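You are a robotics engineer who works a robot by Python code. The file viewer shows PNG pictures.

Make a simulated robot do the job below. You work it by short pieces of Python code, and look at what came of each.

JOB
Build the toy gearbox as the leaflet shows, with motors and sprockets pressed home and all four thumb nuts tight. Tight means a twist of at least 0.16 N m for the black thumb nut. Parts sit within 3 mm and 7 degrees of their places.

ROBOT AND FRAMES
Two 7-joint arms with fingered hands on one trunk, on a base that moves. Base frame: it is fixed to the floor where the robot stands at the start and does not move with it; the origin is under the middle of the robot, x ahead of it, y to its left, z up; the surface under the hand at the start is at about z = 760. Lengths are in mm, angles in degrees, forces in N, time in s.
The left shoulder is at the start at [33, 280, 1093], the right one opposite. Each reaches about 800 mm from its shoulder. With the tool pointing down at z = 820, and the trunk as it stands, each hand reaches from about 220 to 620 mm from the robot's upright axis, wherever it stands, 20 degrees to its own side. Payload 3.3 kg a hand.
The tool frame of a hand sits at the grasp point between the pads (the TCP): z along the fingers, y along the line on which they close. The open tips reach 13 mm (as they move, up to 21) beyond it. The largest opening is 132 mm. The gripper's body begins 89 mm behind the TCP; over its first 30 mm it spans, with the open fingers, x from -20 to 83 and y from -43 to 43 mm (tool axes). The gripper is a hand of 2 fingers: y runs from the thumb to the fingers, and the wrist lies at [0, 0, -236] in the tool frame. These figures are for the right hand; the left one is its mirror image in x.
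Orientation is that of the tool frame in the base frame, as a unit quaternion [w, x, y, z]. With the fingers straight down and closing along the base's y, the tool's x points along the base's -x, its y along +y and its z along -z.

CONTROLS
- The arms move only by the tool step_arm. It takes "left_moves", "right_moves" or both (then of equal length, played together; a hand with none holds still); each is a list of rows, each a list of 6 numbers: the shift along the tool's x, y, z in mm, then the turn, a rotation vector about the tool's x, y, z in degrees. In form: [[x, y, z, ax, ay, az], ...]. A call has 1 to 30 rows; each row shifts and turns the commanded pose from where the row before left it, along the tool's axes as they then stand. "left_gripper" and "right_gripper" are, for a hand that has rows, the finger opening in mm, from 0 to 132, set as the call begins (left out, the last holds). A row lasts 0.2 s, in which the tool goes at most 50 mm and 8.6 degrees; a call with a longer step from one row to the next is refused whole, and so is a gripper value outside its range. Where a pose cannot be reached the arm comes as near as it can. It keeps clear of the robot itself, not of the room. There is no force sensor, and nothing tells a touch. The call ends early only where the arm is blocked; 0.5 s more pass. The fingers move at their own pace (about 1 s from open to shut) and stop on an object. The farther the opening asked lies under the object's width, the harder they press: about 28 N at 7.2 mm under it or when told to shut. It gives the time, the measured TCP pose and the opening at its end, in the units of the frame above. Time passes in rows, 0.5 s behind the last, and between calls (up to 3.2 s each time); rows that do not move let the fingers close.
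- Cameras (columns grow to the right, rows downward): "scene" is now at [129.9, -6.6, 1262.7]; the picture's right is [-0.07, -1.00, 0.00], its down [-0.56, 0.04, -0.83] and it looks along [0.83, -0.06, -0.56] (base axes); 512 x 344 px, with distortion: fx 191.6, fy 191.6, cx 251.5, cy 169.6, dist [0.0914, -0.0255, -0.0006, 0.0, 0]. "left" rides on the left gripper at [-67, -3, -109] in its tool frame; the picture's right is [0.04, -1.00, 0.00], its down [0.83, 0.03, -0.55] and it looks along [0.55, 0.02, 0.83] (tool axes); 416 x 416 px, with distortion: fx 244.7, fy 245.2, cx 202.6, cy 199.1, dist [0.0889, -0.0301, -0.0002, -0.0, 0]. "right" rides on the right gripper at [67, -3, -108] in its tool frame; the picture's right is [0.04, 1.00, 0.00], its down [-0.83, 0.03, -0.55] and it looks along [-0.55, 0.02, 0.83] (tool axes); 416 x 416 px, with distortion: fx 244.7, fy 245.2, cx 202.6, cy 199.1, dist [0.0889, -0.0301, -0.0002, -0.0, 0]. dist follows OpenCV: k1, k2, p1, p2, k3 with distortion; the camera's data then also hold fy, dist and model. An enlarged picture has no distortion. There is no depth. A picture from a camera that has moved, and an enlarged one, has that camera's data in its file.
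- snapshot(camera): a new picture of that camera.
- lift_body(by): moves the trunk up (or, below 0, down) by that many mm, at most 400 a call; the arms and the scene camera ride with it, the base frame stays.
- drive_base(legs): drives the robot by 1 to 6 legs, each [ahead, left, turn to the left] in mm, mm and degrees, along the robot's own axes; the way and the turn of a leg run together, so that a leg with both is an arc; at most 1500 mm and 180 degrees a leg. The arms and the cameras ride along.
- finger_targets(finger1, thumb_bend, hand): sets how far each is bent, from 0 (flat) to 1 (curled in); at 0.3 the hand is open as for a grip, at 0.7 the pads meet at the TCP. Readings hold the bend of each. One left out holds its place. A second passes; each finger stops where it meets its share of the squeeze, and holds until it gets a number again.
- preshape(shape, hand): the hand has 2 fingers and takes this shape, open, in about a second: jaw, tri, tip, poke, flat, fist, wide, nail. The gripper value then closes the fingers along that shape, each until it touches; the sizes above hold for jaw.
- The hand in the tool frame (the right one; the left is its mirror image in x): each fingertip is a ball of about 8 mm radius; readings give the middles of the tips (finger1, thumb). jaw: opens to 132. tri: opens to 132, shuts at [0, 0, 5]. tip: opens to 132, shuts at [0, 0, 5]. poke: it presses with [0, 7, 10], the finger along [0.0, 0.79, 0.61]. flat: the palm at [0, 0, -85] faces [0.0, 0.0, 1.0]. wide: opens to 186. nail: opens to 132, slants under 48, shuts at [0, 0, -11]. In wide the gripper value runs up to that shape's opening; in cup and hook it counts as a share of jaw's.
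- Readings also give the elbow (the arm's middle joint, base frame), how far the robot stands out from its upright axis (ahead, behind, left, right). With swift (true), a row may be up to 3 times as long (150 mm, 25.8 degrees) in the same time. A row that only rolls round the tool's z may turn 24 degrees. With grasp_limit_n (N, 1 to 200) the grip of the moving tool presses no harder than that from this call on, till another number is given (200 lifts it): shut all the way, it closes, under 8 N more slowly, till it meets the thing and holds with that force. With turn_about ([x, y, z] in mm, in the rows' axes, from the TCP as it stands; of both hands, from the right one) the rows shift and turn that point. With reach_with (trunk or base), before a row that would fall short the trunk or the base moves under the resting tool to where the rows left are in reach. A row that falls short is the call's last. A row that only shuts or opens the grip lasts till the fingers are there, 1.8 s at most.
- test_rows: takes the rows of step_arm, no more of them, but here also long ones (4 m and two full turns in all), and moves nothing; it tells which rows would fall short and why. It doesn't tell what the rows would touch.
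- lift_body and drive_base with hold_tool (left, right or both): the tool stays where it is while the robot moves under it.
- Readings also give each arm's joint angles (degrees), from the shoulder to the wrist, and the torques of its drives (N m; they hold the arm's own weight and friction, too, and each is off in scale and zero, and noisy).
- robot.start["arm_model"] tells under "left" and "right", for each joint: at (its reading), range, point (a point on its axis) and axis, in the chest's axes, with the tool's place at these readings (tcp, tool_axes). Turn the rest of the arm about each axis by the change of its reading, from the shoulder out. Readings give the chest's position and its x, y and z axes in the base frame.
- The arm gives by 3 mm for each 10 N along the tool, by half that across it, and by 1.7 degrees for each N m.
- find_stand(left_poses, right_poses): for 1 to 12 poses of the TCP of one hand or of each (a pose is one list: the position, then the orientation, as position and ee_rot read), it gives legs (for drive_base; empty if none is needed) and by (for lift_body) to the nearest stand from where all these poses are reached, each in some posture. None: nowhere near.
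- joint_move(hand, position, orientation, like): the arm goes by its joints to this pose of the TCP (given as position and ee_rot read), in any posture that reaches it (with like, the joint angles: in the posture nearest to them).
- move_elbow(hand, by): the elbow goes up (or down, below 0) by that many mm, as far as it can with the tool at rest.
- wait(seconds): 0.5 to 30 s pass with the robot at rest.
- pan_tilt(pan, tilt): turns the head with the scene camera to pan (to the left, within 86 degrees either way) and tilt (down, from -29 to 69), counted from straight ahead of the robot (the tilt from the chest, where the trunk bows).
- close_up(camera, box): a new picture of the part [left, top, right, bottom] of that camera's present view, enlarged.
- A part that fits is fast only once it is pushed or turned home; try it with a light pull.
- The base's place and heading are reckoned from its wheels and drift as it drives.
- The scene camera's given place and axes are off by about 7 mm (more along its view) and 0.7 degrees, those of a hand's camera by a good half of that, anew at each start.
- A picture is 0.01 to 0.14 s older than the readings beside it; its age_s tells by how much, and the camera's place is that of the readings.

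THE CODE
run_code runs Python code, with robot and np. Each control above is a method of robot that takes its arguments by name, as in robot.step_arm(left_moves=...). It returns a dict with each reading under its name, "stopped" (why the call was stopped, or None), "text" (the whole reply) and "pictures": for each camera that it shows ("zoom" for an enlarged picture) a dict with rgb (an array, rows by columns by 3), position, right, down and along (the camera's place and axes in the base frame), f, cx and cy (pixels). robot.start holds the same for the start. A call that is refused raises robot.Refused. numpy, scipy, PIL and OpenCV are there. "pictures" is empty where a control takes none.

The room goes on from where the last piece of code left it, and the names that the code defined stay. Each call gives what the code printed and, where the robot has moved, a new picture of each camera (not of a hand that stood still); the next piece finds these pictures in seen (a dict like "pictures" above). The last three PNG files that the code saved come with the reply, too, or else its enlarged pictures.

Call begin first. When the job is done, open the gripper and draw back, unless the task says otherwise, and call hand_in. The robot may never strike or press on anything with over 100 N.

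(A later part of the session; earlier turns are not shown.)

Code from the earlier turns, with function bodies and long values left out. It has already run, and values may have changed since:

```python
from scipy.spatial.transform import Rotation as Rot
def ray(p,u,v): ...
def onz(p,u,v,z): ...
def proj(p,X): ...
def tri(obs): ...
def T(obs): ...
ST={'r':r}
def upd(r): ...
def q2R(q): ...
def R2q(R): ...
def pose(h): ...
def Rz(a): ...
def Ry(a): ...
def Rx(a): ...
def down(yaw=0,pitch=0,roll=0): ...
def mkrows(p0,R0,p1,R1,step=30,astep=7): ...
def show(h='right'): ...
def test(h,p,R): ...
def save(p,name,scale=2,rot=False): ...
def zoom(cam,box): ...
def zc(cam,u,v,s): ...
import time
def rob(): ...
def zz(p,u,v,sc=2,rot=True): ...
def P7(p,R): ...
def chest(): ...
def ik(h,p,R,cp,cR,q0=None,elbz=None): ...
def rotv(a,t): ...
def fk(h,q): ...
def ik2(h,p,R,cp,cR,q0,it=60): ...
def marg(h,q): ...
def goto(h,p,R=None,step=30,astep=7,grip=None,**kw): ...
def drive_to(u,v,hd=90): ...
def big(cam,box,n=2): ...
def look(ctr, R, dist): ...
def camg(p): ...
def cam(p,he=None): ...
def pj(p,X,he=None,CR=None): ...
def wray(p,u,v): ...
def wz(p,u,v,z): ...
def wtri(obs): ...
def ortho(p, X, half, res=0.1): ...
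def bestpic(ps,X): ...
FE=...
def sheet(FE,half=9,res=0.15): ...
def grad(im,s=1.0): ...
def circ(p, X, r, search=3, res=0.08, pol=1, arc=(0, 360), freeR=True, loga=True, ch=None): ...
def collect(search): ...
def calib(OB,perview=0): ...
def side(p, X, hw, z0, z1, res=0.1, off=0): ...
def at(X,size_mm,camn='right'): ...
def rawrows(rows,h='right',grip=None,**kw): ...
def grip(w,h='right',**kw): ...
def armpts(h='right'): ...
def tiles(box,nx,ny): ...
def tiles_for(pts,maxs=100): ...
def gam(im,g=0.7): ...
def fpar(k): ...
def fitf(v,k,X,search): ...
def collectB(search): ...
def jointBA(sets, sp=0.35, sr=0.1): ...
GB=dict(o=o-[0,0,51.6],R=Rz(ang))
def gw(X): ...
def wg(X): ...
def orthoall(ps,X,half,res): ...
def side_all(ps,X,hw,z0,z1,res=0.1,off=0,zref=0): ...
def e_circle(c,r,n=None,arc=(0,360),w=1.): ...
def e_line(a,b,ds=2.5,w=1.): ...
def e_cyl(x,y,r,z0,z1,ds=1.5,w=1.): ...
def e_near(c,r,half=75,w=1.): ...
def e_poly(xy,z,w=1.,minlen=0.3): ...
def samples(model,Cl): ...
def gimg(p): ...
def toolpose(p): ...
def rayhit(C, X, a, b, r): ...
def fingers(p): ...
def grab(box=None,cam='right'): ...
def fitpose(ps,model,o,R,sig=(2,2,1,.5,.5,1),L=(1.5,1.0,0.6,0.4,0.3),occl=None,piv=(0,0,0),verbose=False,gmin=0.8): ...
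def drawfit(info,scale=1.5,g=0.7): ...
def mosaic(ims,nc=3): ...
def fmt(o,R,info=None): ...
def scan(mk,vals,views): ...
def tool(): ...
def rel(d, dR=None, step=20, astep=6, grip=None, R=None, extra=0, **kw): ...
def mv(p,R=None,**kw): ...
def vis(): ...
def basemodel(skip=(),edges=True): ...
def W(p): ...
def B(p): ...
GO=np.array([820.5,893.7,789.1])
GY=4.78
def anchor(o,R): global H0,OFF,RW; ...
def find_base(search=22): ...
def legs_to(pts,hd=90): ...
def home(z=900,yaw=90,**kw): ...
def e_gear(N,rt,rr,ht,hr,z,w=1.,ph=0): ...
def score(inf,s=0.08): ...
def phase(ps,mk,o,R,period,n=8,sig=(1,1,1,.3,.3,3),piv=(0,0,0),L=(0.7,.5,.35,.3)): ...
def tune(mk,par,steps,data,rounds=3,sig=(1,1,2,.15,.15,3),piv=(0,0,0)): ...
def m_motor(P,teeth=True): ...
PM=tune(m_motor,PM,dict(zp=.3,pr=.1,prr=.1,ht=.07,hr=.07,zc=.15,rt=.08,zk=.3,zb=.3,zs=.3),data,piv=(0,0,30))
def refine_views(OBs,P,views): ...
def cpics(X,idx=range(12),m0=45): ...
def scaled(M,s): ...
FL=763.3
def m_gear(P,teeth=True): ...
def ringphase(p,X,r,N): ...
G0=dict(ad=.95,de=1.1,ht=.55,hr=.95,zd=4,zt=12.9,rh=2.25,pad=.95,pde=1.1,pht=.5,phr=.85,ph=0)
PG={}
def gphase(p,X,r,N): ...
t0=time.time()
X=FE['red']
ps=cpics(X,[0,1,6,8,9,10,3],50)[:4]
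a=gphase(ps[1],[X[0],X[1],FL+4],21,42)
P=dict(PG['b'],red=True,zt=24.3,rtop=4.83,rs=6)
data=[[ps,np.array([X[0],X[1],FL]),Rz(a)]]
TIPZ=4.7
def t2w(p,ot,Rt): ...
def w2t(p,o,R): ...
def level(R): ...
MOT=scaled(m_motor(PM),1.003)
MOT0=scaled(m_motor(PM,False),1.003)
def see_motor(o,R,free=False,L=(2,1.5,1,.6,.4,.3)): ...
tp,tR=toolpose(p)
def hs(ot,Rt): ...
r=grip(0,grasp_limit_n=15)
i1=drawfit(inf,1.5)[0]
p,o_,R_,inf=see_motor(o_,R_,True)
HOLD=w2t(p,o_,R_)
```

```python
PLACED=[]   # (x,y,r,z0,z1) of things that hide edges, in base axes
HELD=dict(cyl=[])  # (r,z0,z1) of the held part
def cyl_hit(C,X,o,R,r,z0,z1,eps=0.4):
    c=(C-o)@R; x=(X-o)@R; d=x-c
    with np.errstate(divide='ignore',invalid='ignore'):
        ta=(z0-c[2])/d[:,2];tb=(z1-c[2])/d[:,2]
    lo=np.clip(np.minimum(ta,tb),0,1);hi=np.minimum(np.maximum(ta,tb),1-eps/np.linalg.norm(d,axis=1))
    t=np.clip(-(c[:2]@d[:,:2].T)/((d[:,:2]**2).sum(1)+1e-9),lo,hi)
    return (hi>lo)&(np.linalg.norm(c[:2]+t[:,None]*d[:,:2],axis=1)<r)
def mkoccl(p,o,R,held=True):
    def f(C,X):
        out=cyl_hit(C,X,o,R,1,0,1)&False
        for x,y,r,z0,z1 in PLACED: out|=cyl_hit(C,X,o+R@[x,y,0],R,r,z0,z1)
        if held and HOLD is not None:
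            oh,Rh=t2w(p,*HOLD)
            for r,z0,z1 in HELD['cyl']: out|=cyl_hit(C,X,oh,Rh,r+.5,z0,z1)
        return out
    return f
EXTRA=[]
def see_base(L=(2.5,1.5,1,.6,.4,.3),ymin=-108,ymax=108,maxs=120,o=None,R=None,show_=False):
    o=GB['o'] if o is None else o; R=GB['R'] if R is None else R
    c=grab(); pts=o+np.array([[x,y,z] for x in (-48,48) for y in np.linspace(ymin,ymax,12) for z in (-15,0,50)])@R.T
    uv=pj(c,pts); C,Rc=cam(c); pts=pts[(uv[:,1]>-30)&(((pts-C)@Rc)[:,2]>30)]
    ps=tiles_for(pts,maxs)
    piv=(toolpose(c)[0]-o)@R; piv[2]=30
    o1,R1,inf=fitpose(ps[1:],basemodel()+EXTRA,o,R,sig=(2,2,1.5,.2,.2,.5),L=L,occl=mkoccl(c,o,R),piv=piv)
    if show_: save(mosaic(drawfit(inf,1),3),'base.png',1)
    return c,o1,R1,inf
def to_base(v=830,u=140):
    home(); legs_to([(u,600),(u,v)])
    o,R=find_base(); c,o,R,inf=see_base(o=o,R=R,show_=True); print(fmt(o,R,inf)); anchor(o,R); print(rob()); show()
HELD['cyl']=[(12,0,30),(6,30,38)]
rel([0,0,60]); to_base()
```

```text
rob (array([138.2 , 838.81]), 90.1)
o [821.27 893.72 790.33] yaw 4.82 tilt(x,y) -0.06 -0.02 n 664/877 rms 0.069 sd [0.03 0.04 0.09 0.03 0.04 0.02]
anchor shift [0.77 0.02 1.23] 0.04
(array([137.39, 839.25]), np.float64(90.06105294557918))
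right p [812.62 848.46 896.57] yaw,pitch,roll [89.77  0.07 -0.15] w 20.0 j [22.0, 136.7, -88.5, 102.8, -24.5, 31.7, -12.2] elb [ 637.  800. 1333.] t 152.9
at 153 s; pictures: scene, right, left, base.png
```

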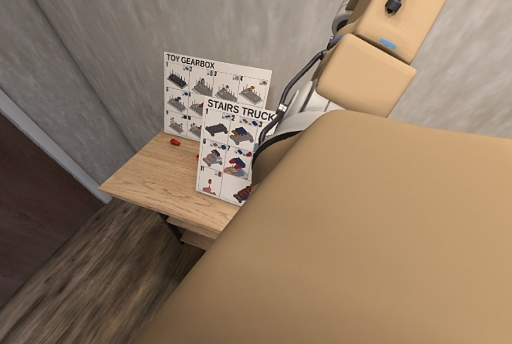

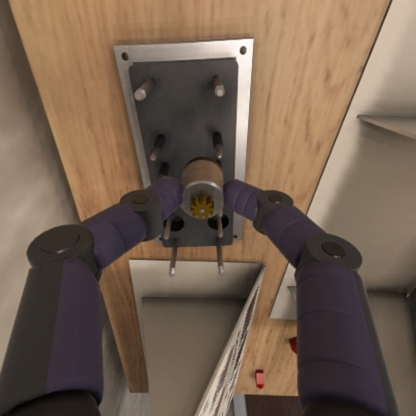

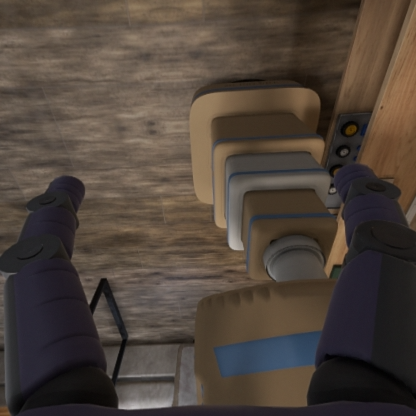

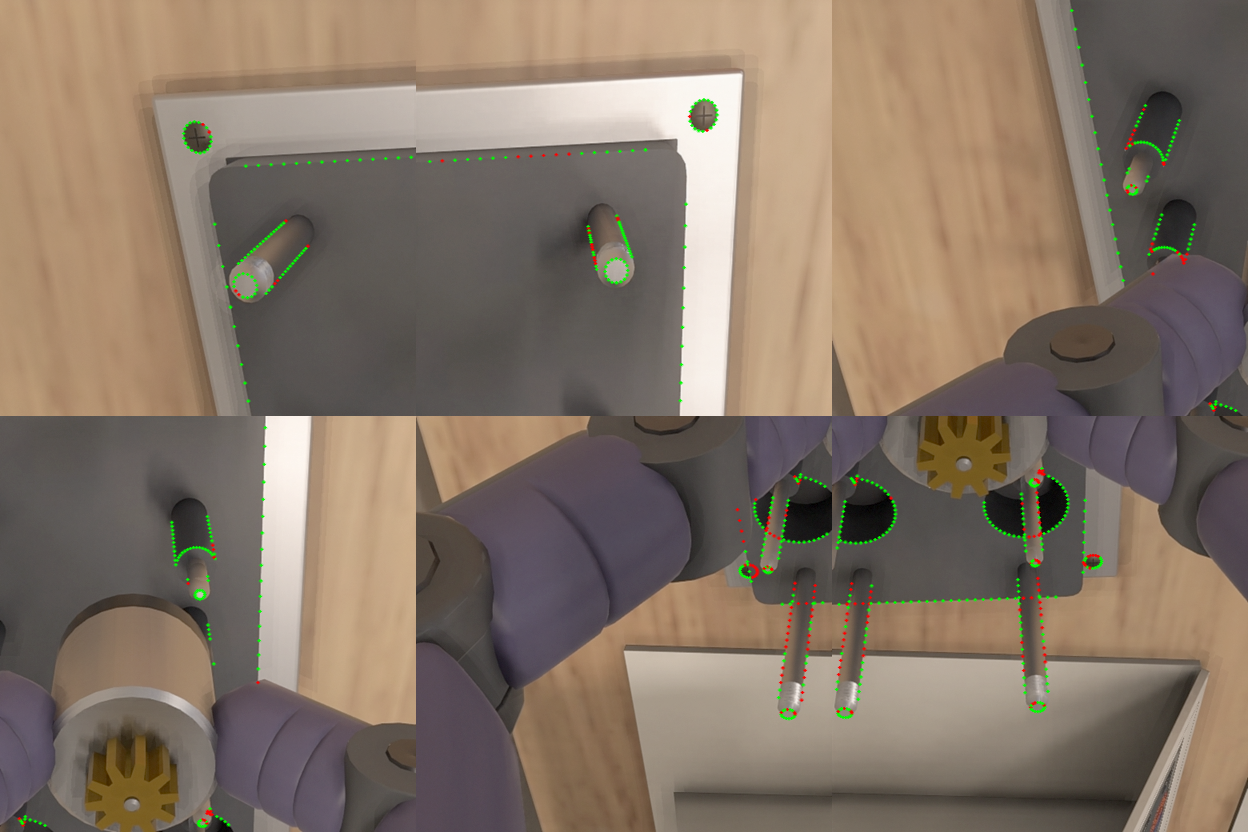

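```python
def measure(seefn,show_=True,Lb=(2.5,1.5,1,.6,.4,.3),ymin=-108,ymax=108,Lp=(1.5,1,.6,.4,.3)):
    global HOLD
    c,ob,Rb,ib=see_base(L=Lb,ymin=ymin,ymax=ymax,show_=show_)
    o,R=t2w(c,*HOLD); p,o,R,ip=seefn(o,R,True,Lp); HOLD=w2t(p,o,R)
    if show_: save(drawfit(ip,1.5)[0],'part.png',1)
    og=(o-ob)@Rb; Rg=Rb.T@R; tp,tR=toolpose(c)
    M=dict(og=og,Rg=Rg,tg=(tp-ob)@Rb,tRg=Rb.T@tR,tR=tR,Rb=Rb,ob=ob,c=c,p=p,ip=ip,ib=ib)
    print(f"part {og} lean {np.degrees(Rg[:2,2])} yaw {np.degrees(np.arctan2(Rg[1,0],Rg[0,0])):.1f} | tcp {M['tg']} | hold {HOLD[0]} | fit {ib['inl']}/{ib['n']} {ip['inl']}/{ip['n']} db {ob-GO} w {ST['r']['right_grip_width']}")
    return M
def correct(M,tgt,upright=True,yaw=None,piv=0.,**kw):
    # move so that the held part's origin comes to tgt (base axes), upright
    dRg=np.eye(3)
    if upright:
        a=np.cross(M['Rg'][:,2],[0,0,1.]); dRg=Rot.from_rotvec(a).as_matrix()
    if yaw is not None: dRg=Rz(yaw)@dRg
    newt=np.array(tgt,float)+dRg@(M['tg']-M['og'])
    return rel(M['Rb']@(newt-M['tg']),M['Rb']@dRg@M['Rb'].T,R=M['tR'],**kw)
def relg(d,**kw): return rel(GB['R']@np.array(d,float),**kw)
mv(gw([25,59,95]),down(90+GY)); show()
M=measure(see_motor)
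correct(M,[25,59,53]); M=measure(see_motor)
```

```text
right p [838.2  951.61 883.57] yaw,pitch,roll [94.85  0.2   0.16] w 20.0 j [8.5, 126.1, -66.3, 90.8, -30.7, 35.1, -8.6] elb [ 668.  861. 1302.] t 154.6
part [23.4  56.93 65.52] lean [0.25 0.63] yaw 10.0 | tcp [23.8  56.98 95.73] | hold [ 0.12  0.38 30.21] | fit 628/781 249/279 db [-0.61  1.07 -1.25] w 20.0
part [25.43 60.28 53.1 ] lean [ 0.05 -0.03] yaw 10.0 | tcp [25.74 59.99 83.26] | hold [ 0.13  0.4  30.16] | fit 696/799 249/278 db [-0.7  -0.97 -0.51] w 20.0
at 155 s; pictures: scene, right, base.png, part.png
```

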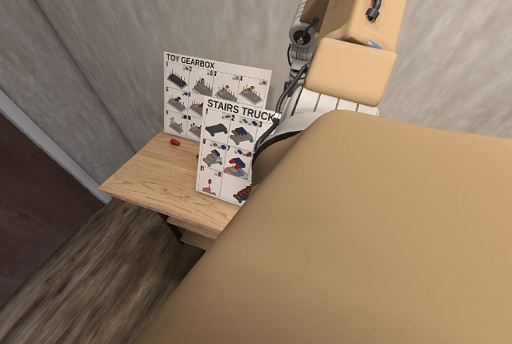

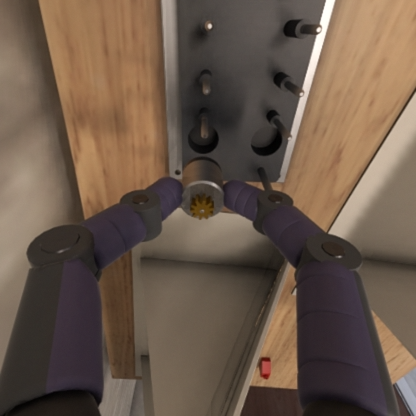

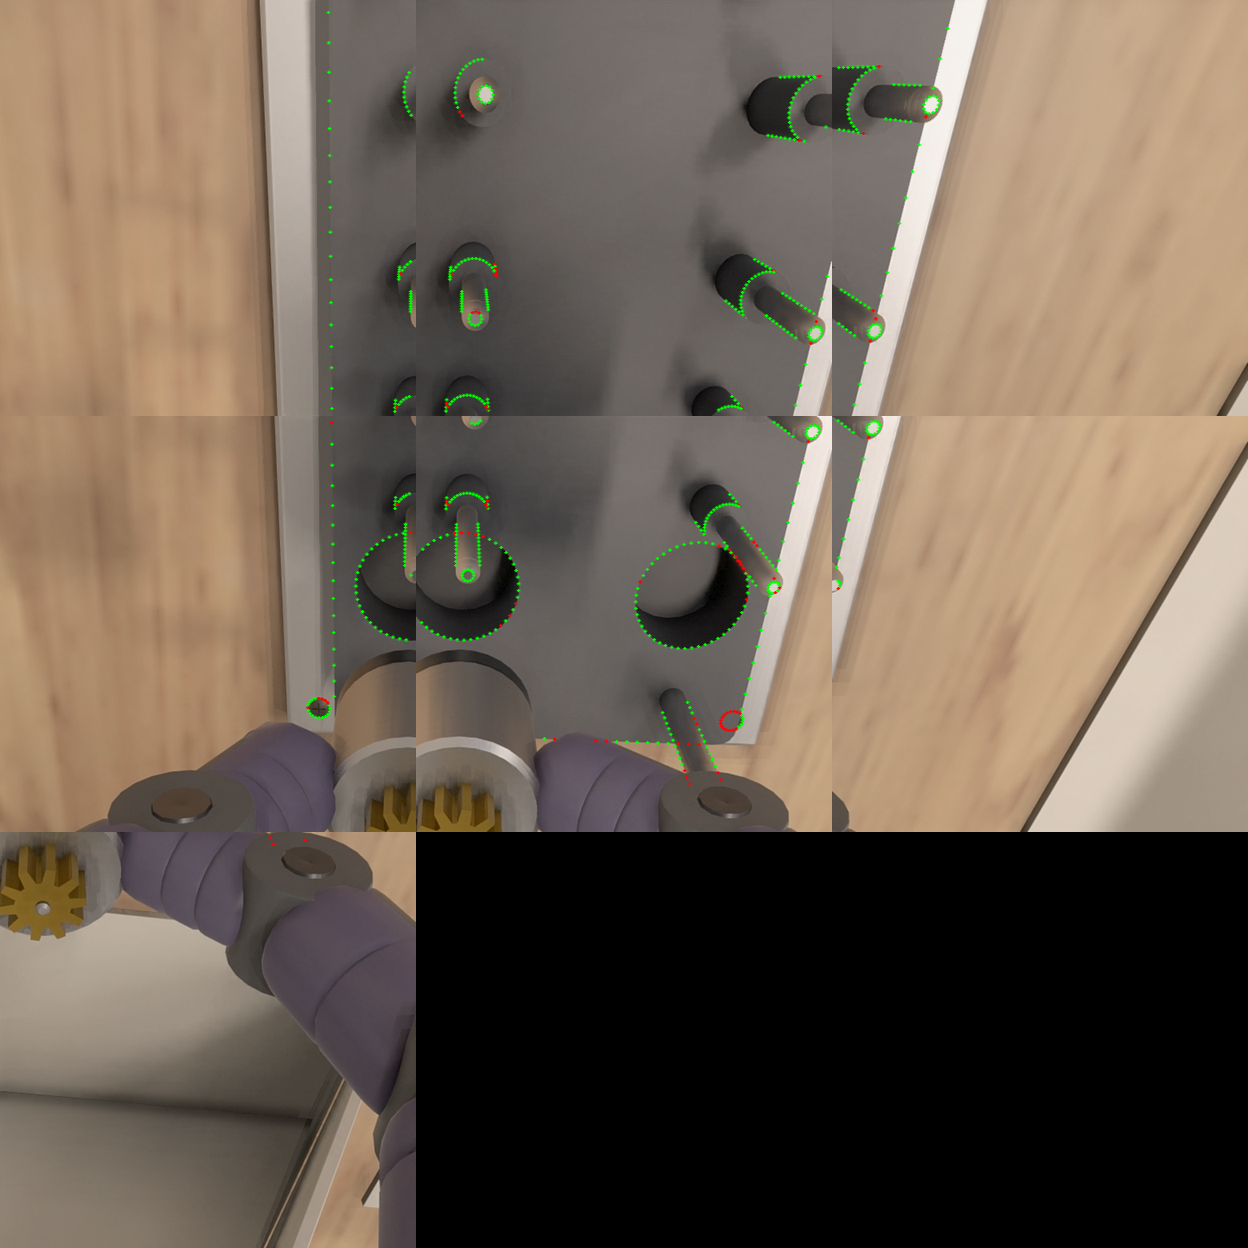

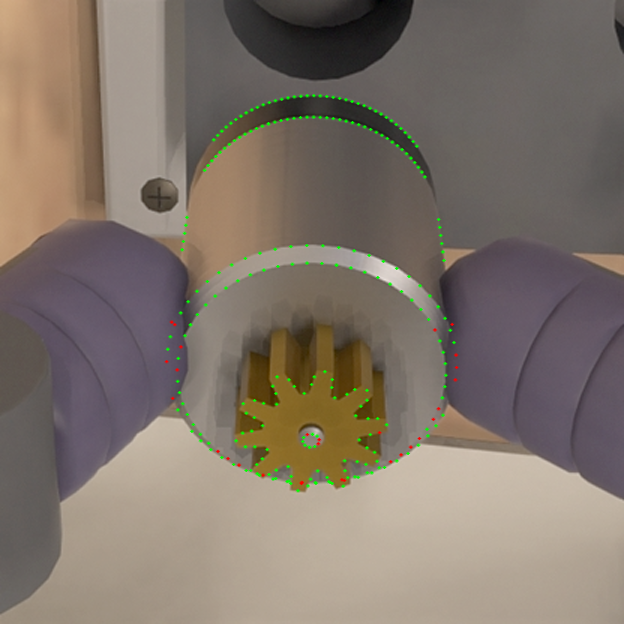

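```python
for z in (25,9,4,2):
    correct(M,[25,59,z],upright=False,step=8); M=measure(see_motor,ymin=-20)
show()
```

```text
part [25.62 58.24 24.1 ] lean [ 0.01 -0.01] yaw 9.6 | tcp [25.89 57.99 54.23] | hold [ 0.16  0.37 30.13] | fit 610/683 237/278 db [-1.16 -0.44 -1.17] w 20.0
part [24.99 59.53  9.44] lean [-0.   -0.04] yaw 9.8 | tcp [25.25 59.32 39.49] | hold [ 0.21  0.38 30.04] | fit 642/716 227/279 db [-1.11 -0.55 -2.22] w 20.0
part [24.96 58.75  3.99] lean [-0.01 -0.02] yaw 9.8 | tcp [25.22 58.57 34.01] | hold [ 0.22  0.38 30.01] | fit 674/746 223/278 db [-0.81  0.16 -1.22] w 20.0
part [25.3  58.33  2.15] lean [ 0.03 -0.04] yaw 9.5 | tcp [25.57 58.18 32.09] | hold [ 0.24  0.38 29.94] | fit 676/756 223/278 db [-0.56 -0.41 -1.31] w 20.0
right p [841.2  954.15 819.57] yaw,pitch,roll [94.85  0.93 -0.16] w 20.0 j [8.3, 116.8, -68.6, 88.0, -27.7, 28.3, -8.5] elb [ 690.  860. 1261.] t 158.2
at 158 s; pictures: scene, right, base.png, part.png
```

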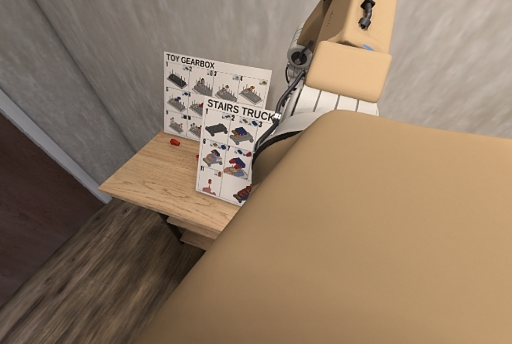

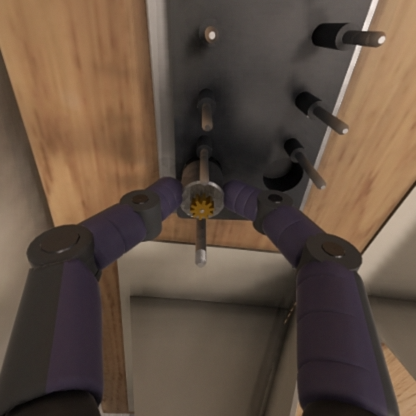

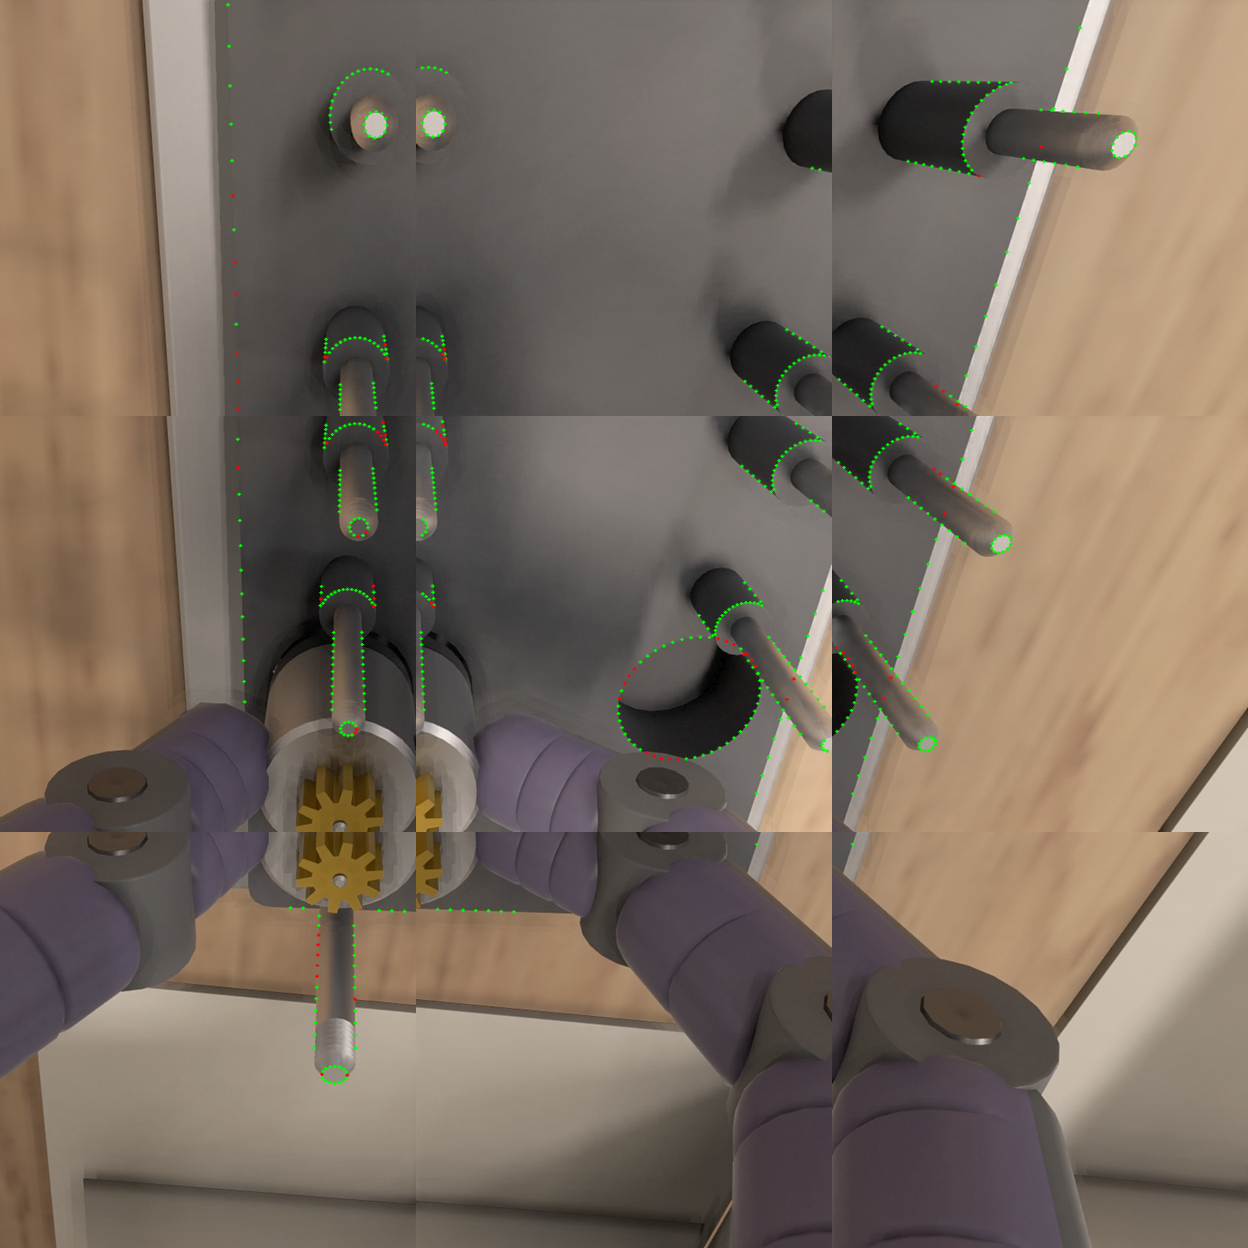

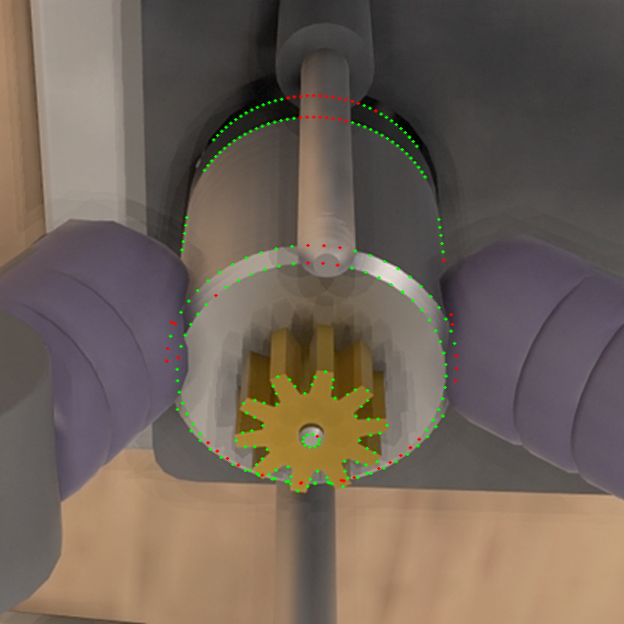

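```python
def settle(M,tgt,seefn,tol=0.35,n=5,gain=0.8,**kw):
    for i in range(n):
        e=np.array(tgt,float)-M['og']
        if np.linalg.norm(e[:2])<tol and abs(e[2])<1: break
        correct(M,M['og']+gain*e,upright=False); M=measure(seefn,**kw)
    return M
M=settle(M,[25,59,1.5],see_motor,ymin=-20)
relg([0,0,-3.5],step=2); M=measure(see_motor,ymin=-20)
print(ST['r']['right_joint torques'])
```

```text
part [25.47 59.33  1.37] lean [ 0.01 -0.11] yaw 10.0 | tcp [25.74 59.16 31.27] | hold [ 0.24  0.38 29.9 ] | fit 690/763 224/279 db [-0.05  0.13 -0.82] w 20.0
part [25.55 59.25  1.4 ] lean [-0.03 -0.05] yaw 9.8 | tcp [25.8  59.13 31.29] | hold [ 0.29  0.37 29.89] | fit 668/763 216/279 db [-0.08  0.01 -0.74] w 20.0
part [25.08 58.77  1.53] lean [-0.06 -0.02] yaw 10.0 | tcp [25.32 58.62 31.48] | hold [ 0.24  0.37 29.95] | fit 677/760 224/279 db [-1.03 -0.   -1.04] w 20.0
part [24.55 58.94 -2.2 ] lean [-0.18 -0.29] yaw 9.8 | tcp [24.69 58.69 27.7 ] | hold [ 0.14  0.22 29.89] | fit 678/769 213/279 db [-0.45  0.91 -0.84] w 20.0
[2.0, 12.95, 3.09, -0.74, -0.07, -0.19, 0.21]
at 160 s; pictures: scene, right, base.png, part.png
```

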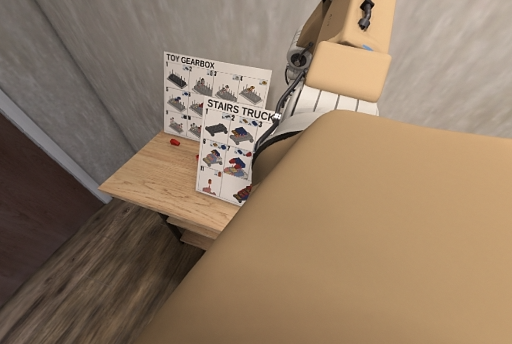

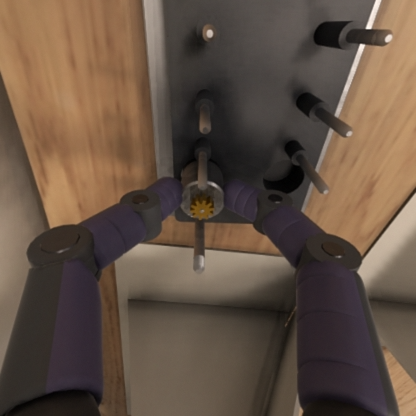

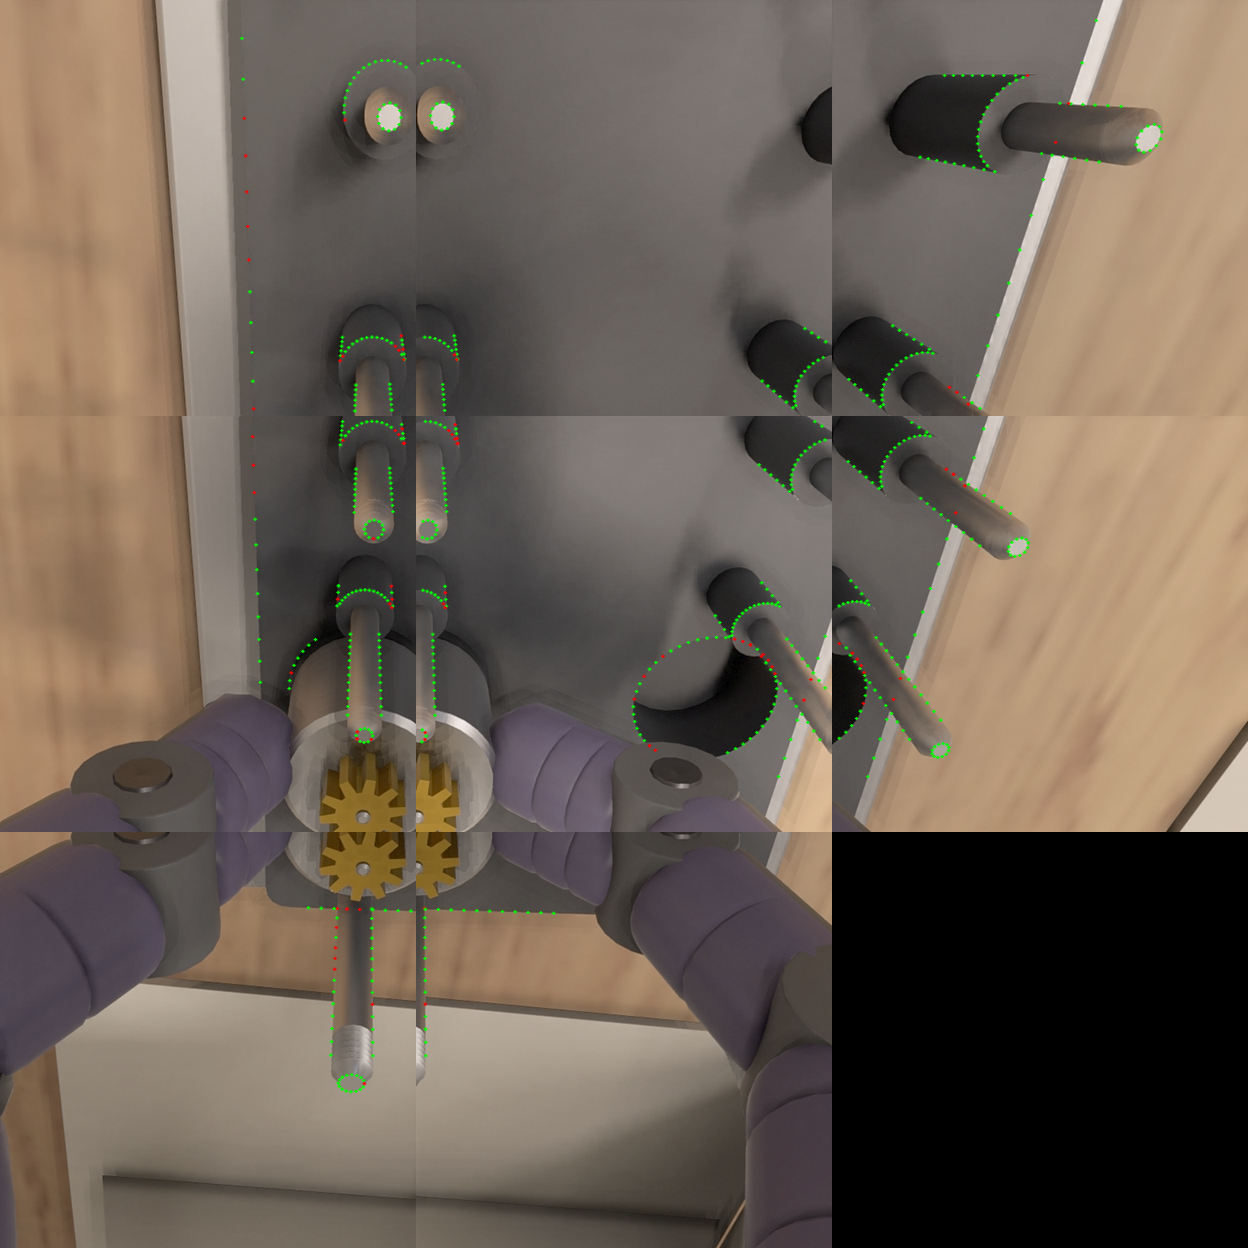

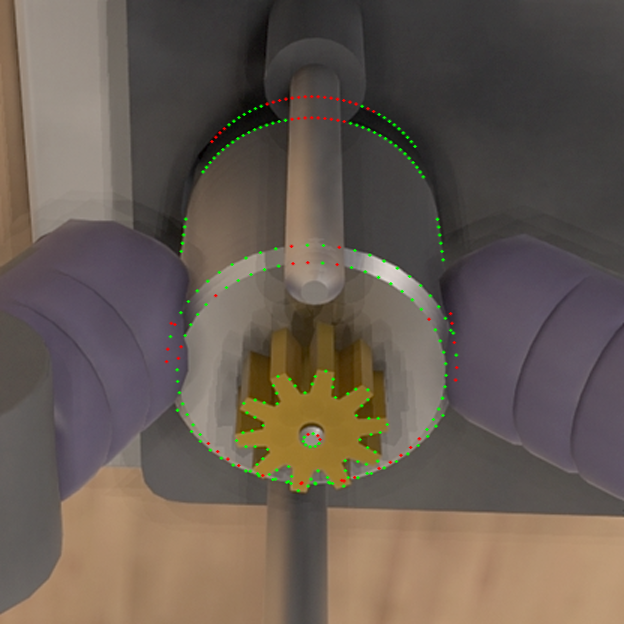

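```python
MOTT=[MOT[0],MOT[1],MOT[5],MOT[6]]
def see_motor_in(o,R,free=True,L=(1.5,1,.6,.4,.3)):
    p=at(o+[0,0,25],50)
    o1,R1,inf=fitpose([p],MOTT[:3],o,R,sig=(1,1,1.5,.5,.5,.1),piv=(0,0,30),L=L)
    o1,R1,inf=phase([p],MOTT,o1,R1,36,piv=(0,0,30),sig=(1,1,2,1,1,5),n=6)
    return p,o1,R1,inf
for i in range(3):
    z0=M['tg'][2]
    relg([0.2 if i==0 else 0,0,-4],step=2); M=measure(see_motor_in,ymin=-20,show_=(i==2)); print('  moved',M['tg'][2]-z0,ST['r']['right_joint torques'])
```

```text
part [24.51 59.27 -5.92] lean [-0.67 -0.64] yaw 9.6 | tcp [24.8  58.78 24.15] | hold [-0.1   0.45 30.06] | fit 694/770 150/187 db [-0.99  0.24 -0.42] w 19.6
  moved -3.5492077802828845 [1.5, 12.58, 2.59, -0.38, -0.02, -0.03, 0.19]
part [24.7  60.05 -9.45] lean [-0.76 -0.06] yaw 9.7 | tcp [25.17 59.73 20.8 ] | hold [ 0.11  0.58 30.26] | fit 686/800 152/187 db [-0.93  1.53 -0.84] w 19.4
  moved -3.3439699785235497 [1.01, 12.83, 2.6, -1.12, 0.04, -0.22, 0.14]
part [ 24.65  59.8  -13.34] lean [-1.04 -0.19] yaw 9.6 | tcp [24.85 59.54 16.77] | hold [ 0.15  0.35 30.11] | fit 695/805 147/188 db [-1.94  0.97 -0.75] w 19.4
  moved -4.034212998623087 [0.62, 11.46, 2.86, -0.47, -0.09, 0.17, 0.12]
at 162 s; pictures: scene, right, base.png, part.png
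```

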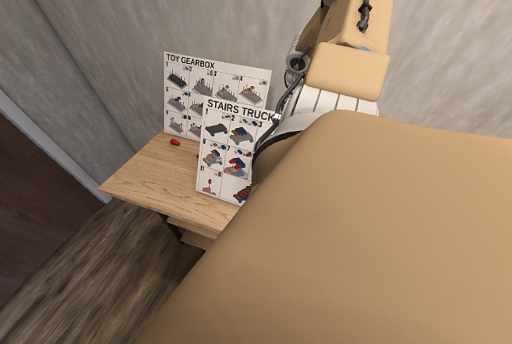

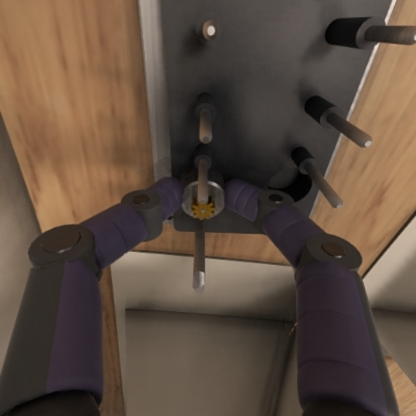

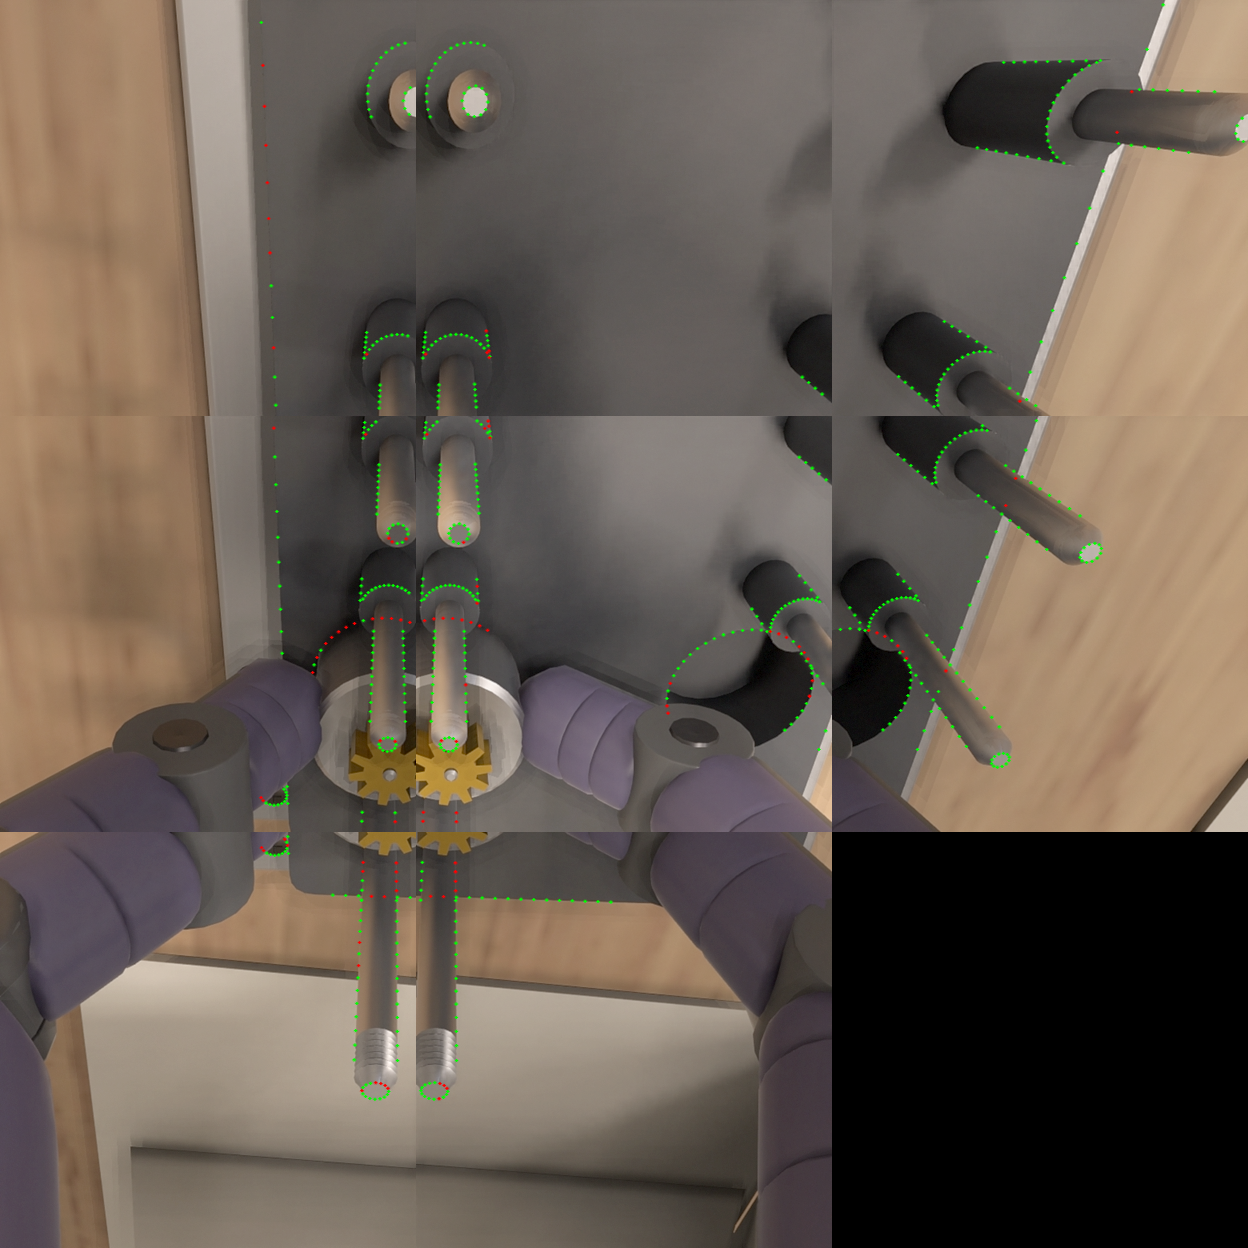

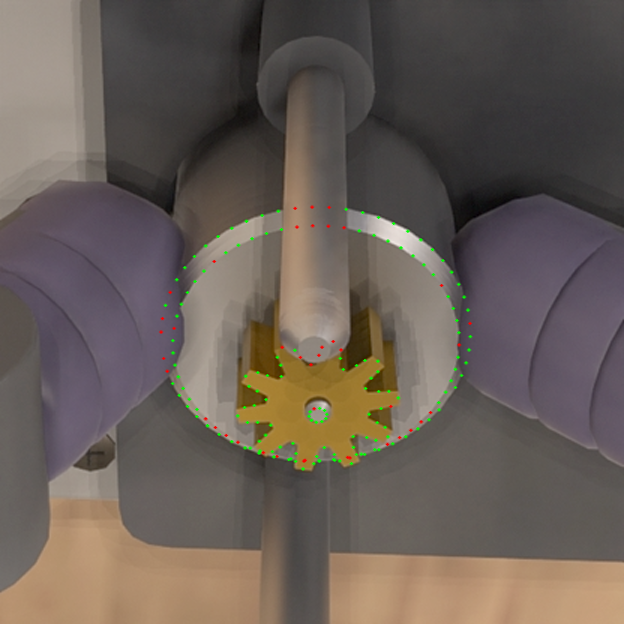

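```python
def see_tool(ymin=-108,ymax=108,show_=False,L=(2.5,1.5,1,.6,.4,.3)):
    c,ob,Rb,ib=see_base(ymin=ymin,ymax=ymax,show_=show_,L=L); tp,tR=toolpose(c)
    return dict(tg=(tp-ob)@Rb,tRg=Rb.T@tR,tR=tR,Rb=Rb,ob=ob,c=c,ib=ib)
def tool_to(M,tgt,Rg=None,**kw):
    return rel(M['Rb']@(np.array(tgt,float)-M['tg']),None if Rg is None else M['Rb']@Rg@M['tR'].T,R=M['tR'],**kw)
def placed(M,seefn,og,Rg=None,name='part.png',**kw):
    Rg=np.eye(3) if Rg is None else Rg
    p,o,R,ip=seefn(M['ob']+M['Rb']@np.array(og,float),M['Rb']@Rg,**kw); og=(o-M['ob'])@M['Rb'];Rg=M['Rb'].T@R
    if name: save(drawfit(ip,1.5)[0],name,1)
    print(f"placed {og} lean {np.degrees(Rg[:2,2])} yaw {np.degrees(np.arctan2(Rg[1,0],Rg[0,0])):.1f} fit {ip['inl']}/{ip['n']} | tcp {M['tg']} base {M['ib']['inl']}/{M['ib']['n']}")
    return og,Rg
grip(34); HOLD=None
relg([0,-0.5,28],step=10)
M=see_tool(-20); og,Rg=placed(M,see_motor_in,[25,59,-13.5],L=(3,2,1.5,1,.6,.4,.3))
r=grip(0,grasp_limit_n=200); print(r['right_fingertips'],r['right_grip_width'])
```

```text
placed [ 25.48  58.91 -18.58] lean [-0.07  0.14] yaw 9.0 fit 163/190 | tcp [24.82 59.78 44.03] base 678/835
[[0.2, 5.2, 5.3], [-0.3, -5.4, 4.3]] 0.2
at 166 s; pictures: scene, right, part.png
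```

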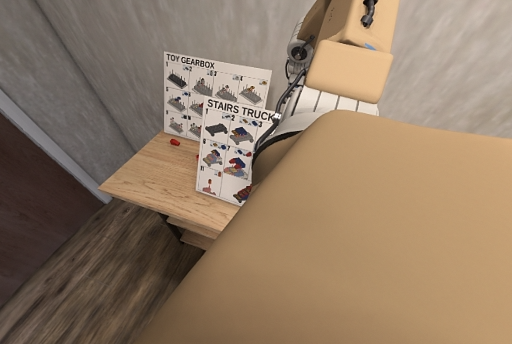

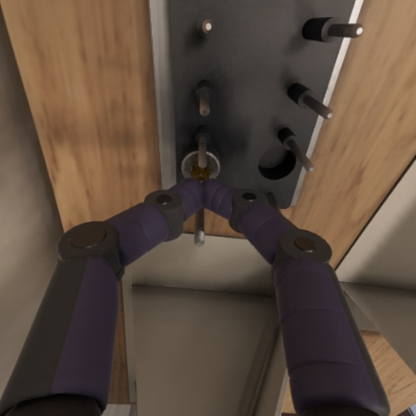

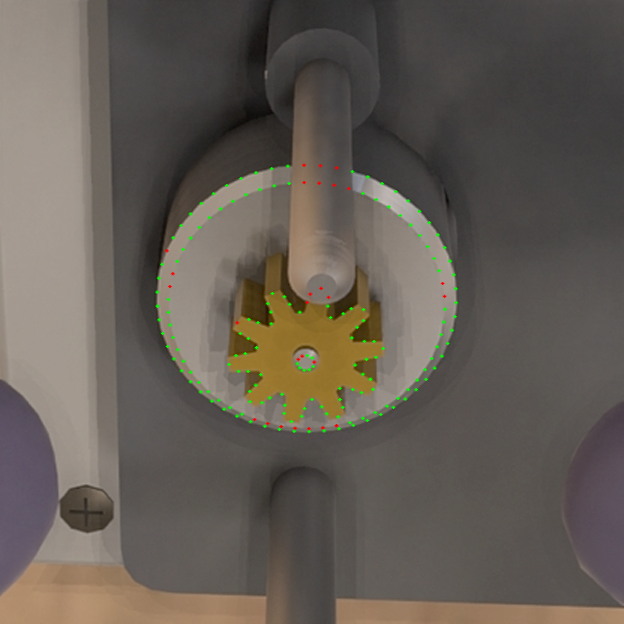

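```python
PLACED=[(25,59,12,0,11.4),(25,59,6,11,19)]
tool_to(M,[25,59,35],step=5); M=see_tool(-20); print(M['tg'],ST['r']['right_joint torques']); z=M['tg'][2]
for dz in (3,3,3,3):
    relg([0,0,-dz],step=1.5); z-=dz; M=see_tool(-20); print(round(z,1),M['tg'],ST['r']['right_joint torques'],ST['r']['right_fingertips'])
save(gam(at(gw([25,59,20]),70)['rgb']),'a.png',1.6)
```

```text
[25.71 58.81 35.4 ] [1.2, 12.94, 2.66, -1.41, 0.06, -0.14, 0.15]
32.4 [24.75 58.72 33.26] [0.58, 12.02, 2.64, -0.7, -0.22, -0.31, 0.21] [[0.2, 5.2, 5.3], [-0.3, -5.4, 4.3]]
29.4 [24.55 58.81 32.98] [-0.37, 9.06, 1.52, -1.03, -0.09, -0.62, 0.09] [[0.2, 5.2, 5.3], [-0.3, -5.4, 4.3]]
26.4 [24.1  58.81 32.45] [-0.78, 6.83, 1.43, 0.13, 0.04, -0.85, 0.16] [[0.3, 4.7, 4.4], [-0.3, -5.4, 4.3]]
23.4 [23.65 58.85 31.94] [-0.97, 5.33, 1.54, -0.06, 0.07, -0.84, 0.11] [[0.0, 3.7, 4.0], [-0.3, -5.4, 4.3]]
at 170 s; pictures: scene, right, a.png
```

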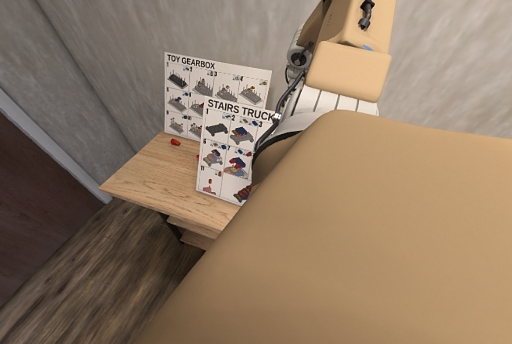

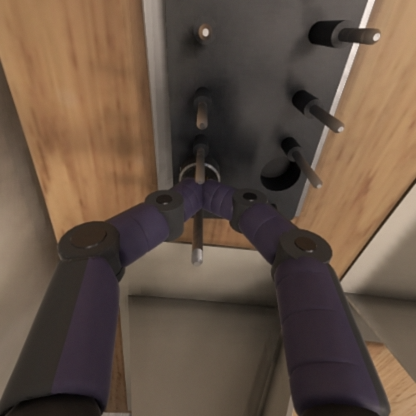

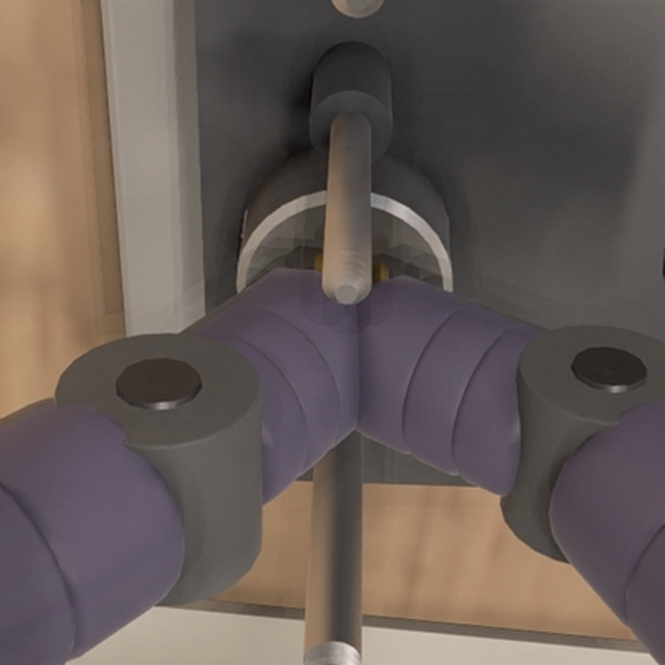

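```python
relg([0,0,22],step=6); grip(34,grasp_limit_n=8)
M=see_tool(-20); og,Rg=placed(M,see_motor_in,[25.3,59,-18.5],Rg,L=(2,1.5,1,.6,.4,.3))
tool_to(M,[25,59,23],step=6); M=see_tool(-20); og,Rg=placed(M,see_motor_in,og,Rg,L=(1.5,1,.6,.4,.3))
print(ST['r']['right_joint torques'])
```

```text
placed [ 25.01  59.35 -18.58] lean [-0.1   0.15] yaw 9.0 fit 163/190 | tcp [24.89 58.05 45.1 ] base 648/745
placed [ 25.01  59.39 -18.44] lean [-0.09  0.06] yaw 8.8 fit 155/190 | tcp [25.89 59.28 22.49] base 758/868
[1.22, 12.4, 2.84, -0.88, -0.05, -0.24, 0.12]
at 173 s; pictures: scene, right, part.png
```

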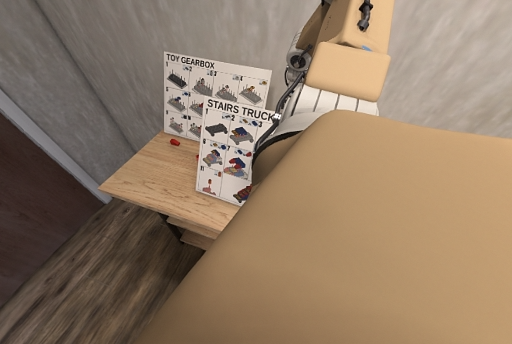

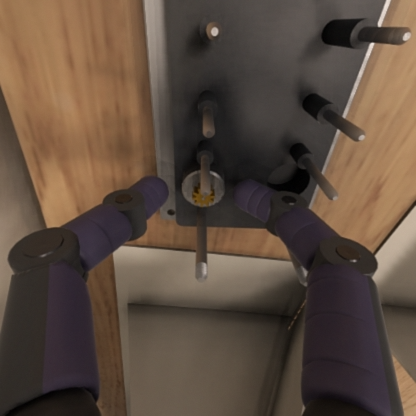

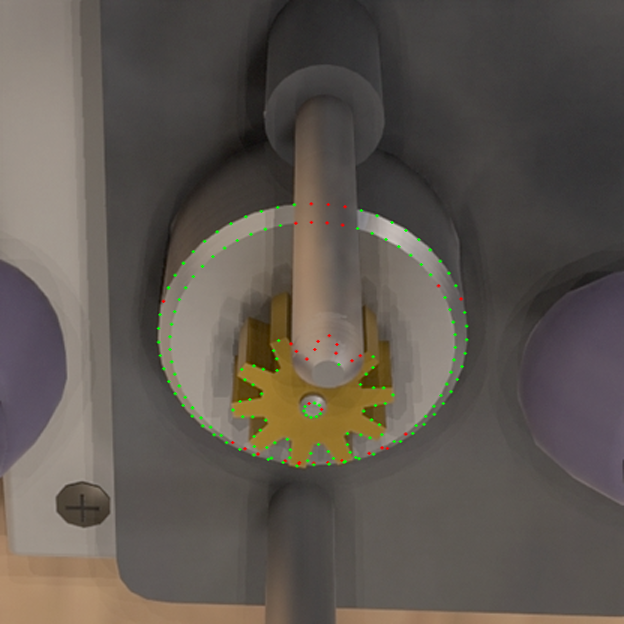

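```python
MOT=m_motor(PM); MOT0=m_motor(PM,False); MOTT=[MOT[0],MOT[1],MOT[5],MOT[6]]
tool_to(M,[25,59,15],step=4); r=grip(0,grasp_limit_n=4); print(r['right_grip_width'],r['right_joint torques'])
M=see_tool(-20); og,Rg=placed(M,see_motor_in,og,Rg)
relg([0,0,2.5],step=1.3); print(ST['r']['right_joint torques'],ST['r']['right_grip_width'])
M=see_tool(-20); og,Rg=placed(M,see_motor_in,og,Rg)
```

```text
20.0 [1.07, 12.87, 2.7, -0.41, -0.1, 0.11, 0.15]
placed [ 25.01  59.2  -18.07] lean [-0.13  0.03] yaw 8.9 fit 126/181 | tcp [24.73 59.19 15.53] base 671/796
[1.7, 12.88, 3.22, -0.37, -0.15, 0.2, 0.11] 19.4
placed [ 24.97  59.25 -18.01] lean [-0.07 -0.08] yaw 9.2 fit 135/170 | tcp [24.14 59.22 17.52] base 663/770
at 176 s; pictures: scene, right, part.png
```

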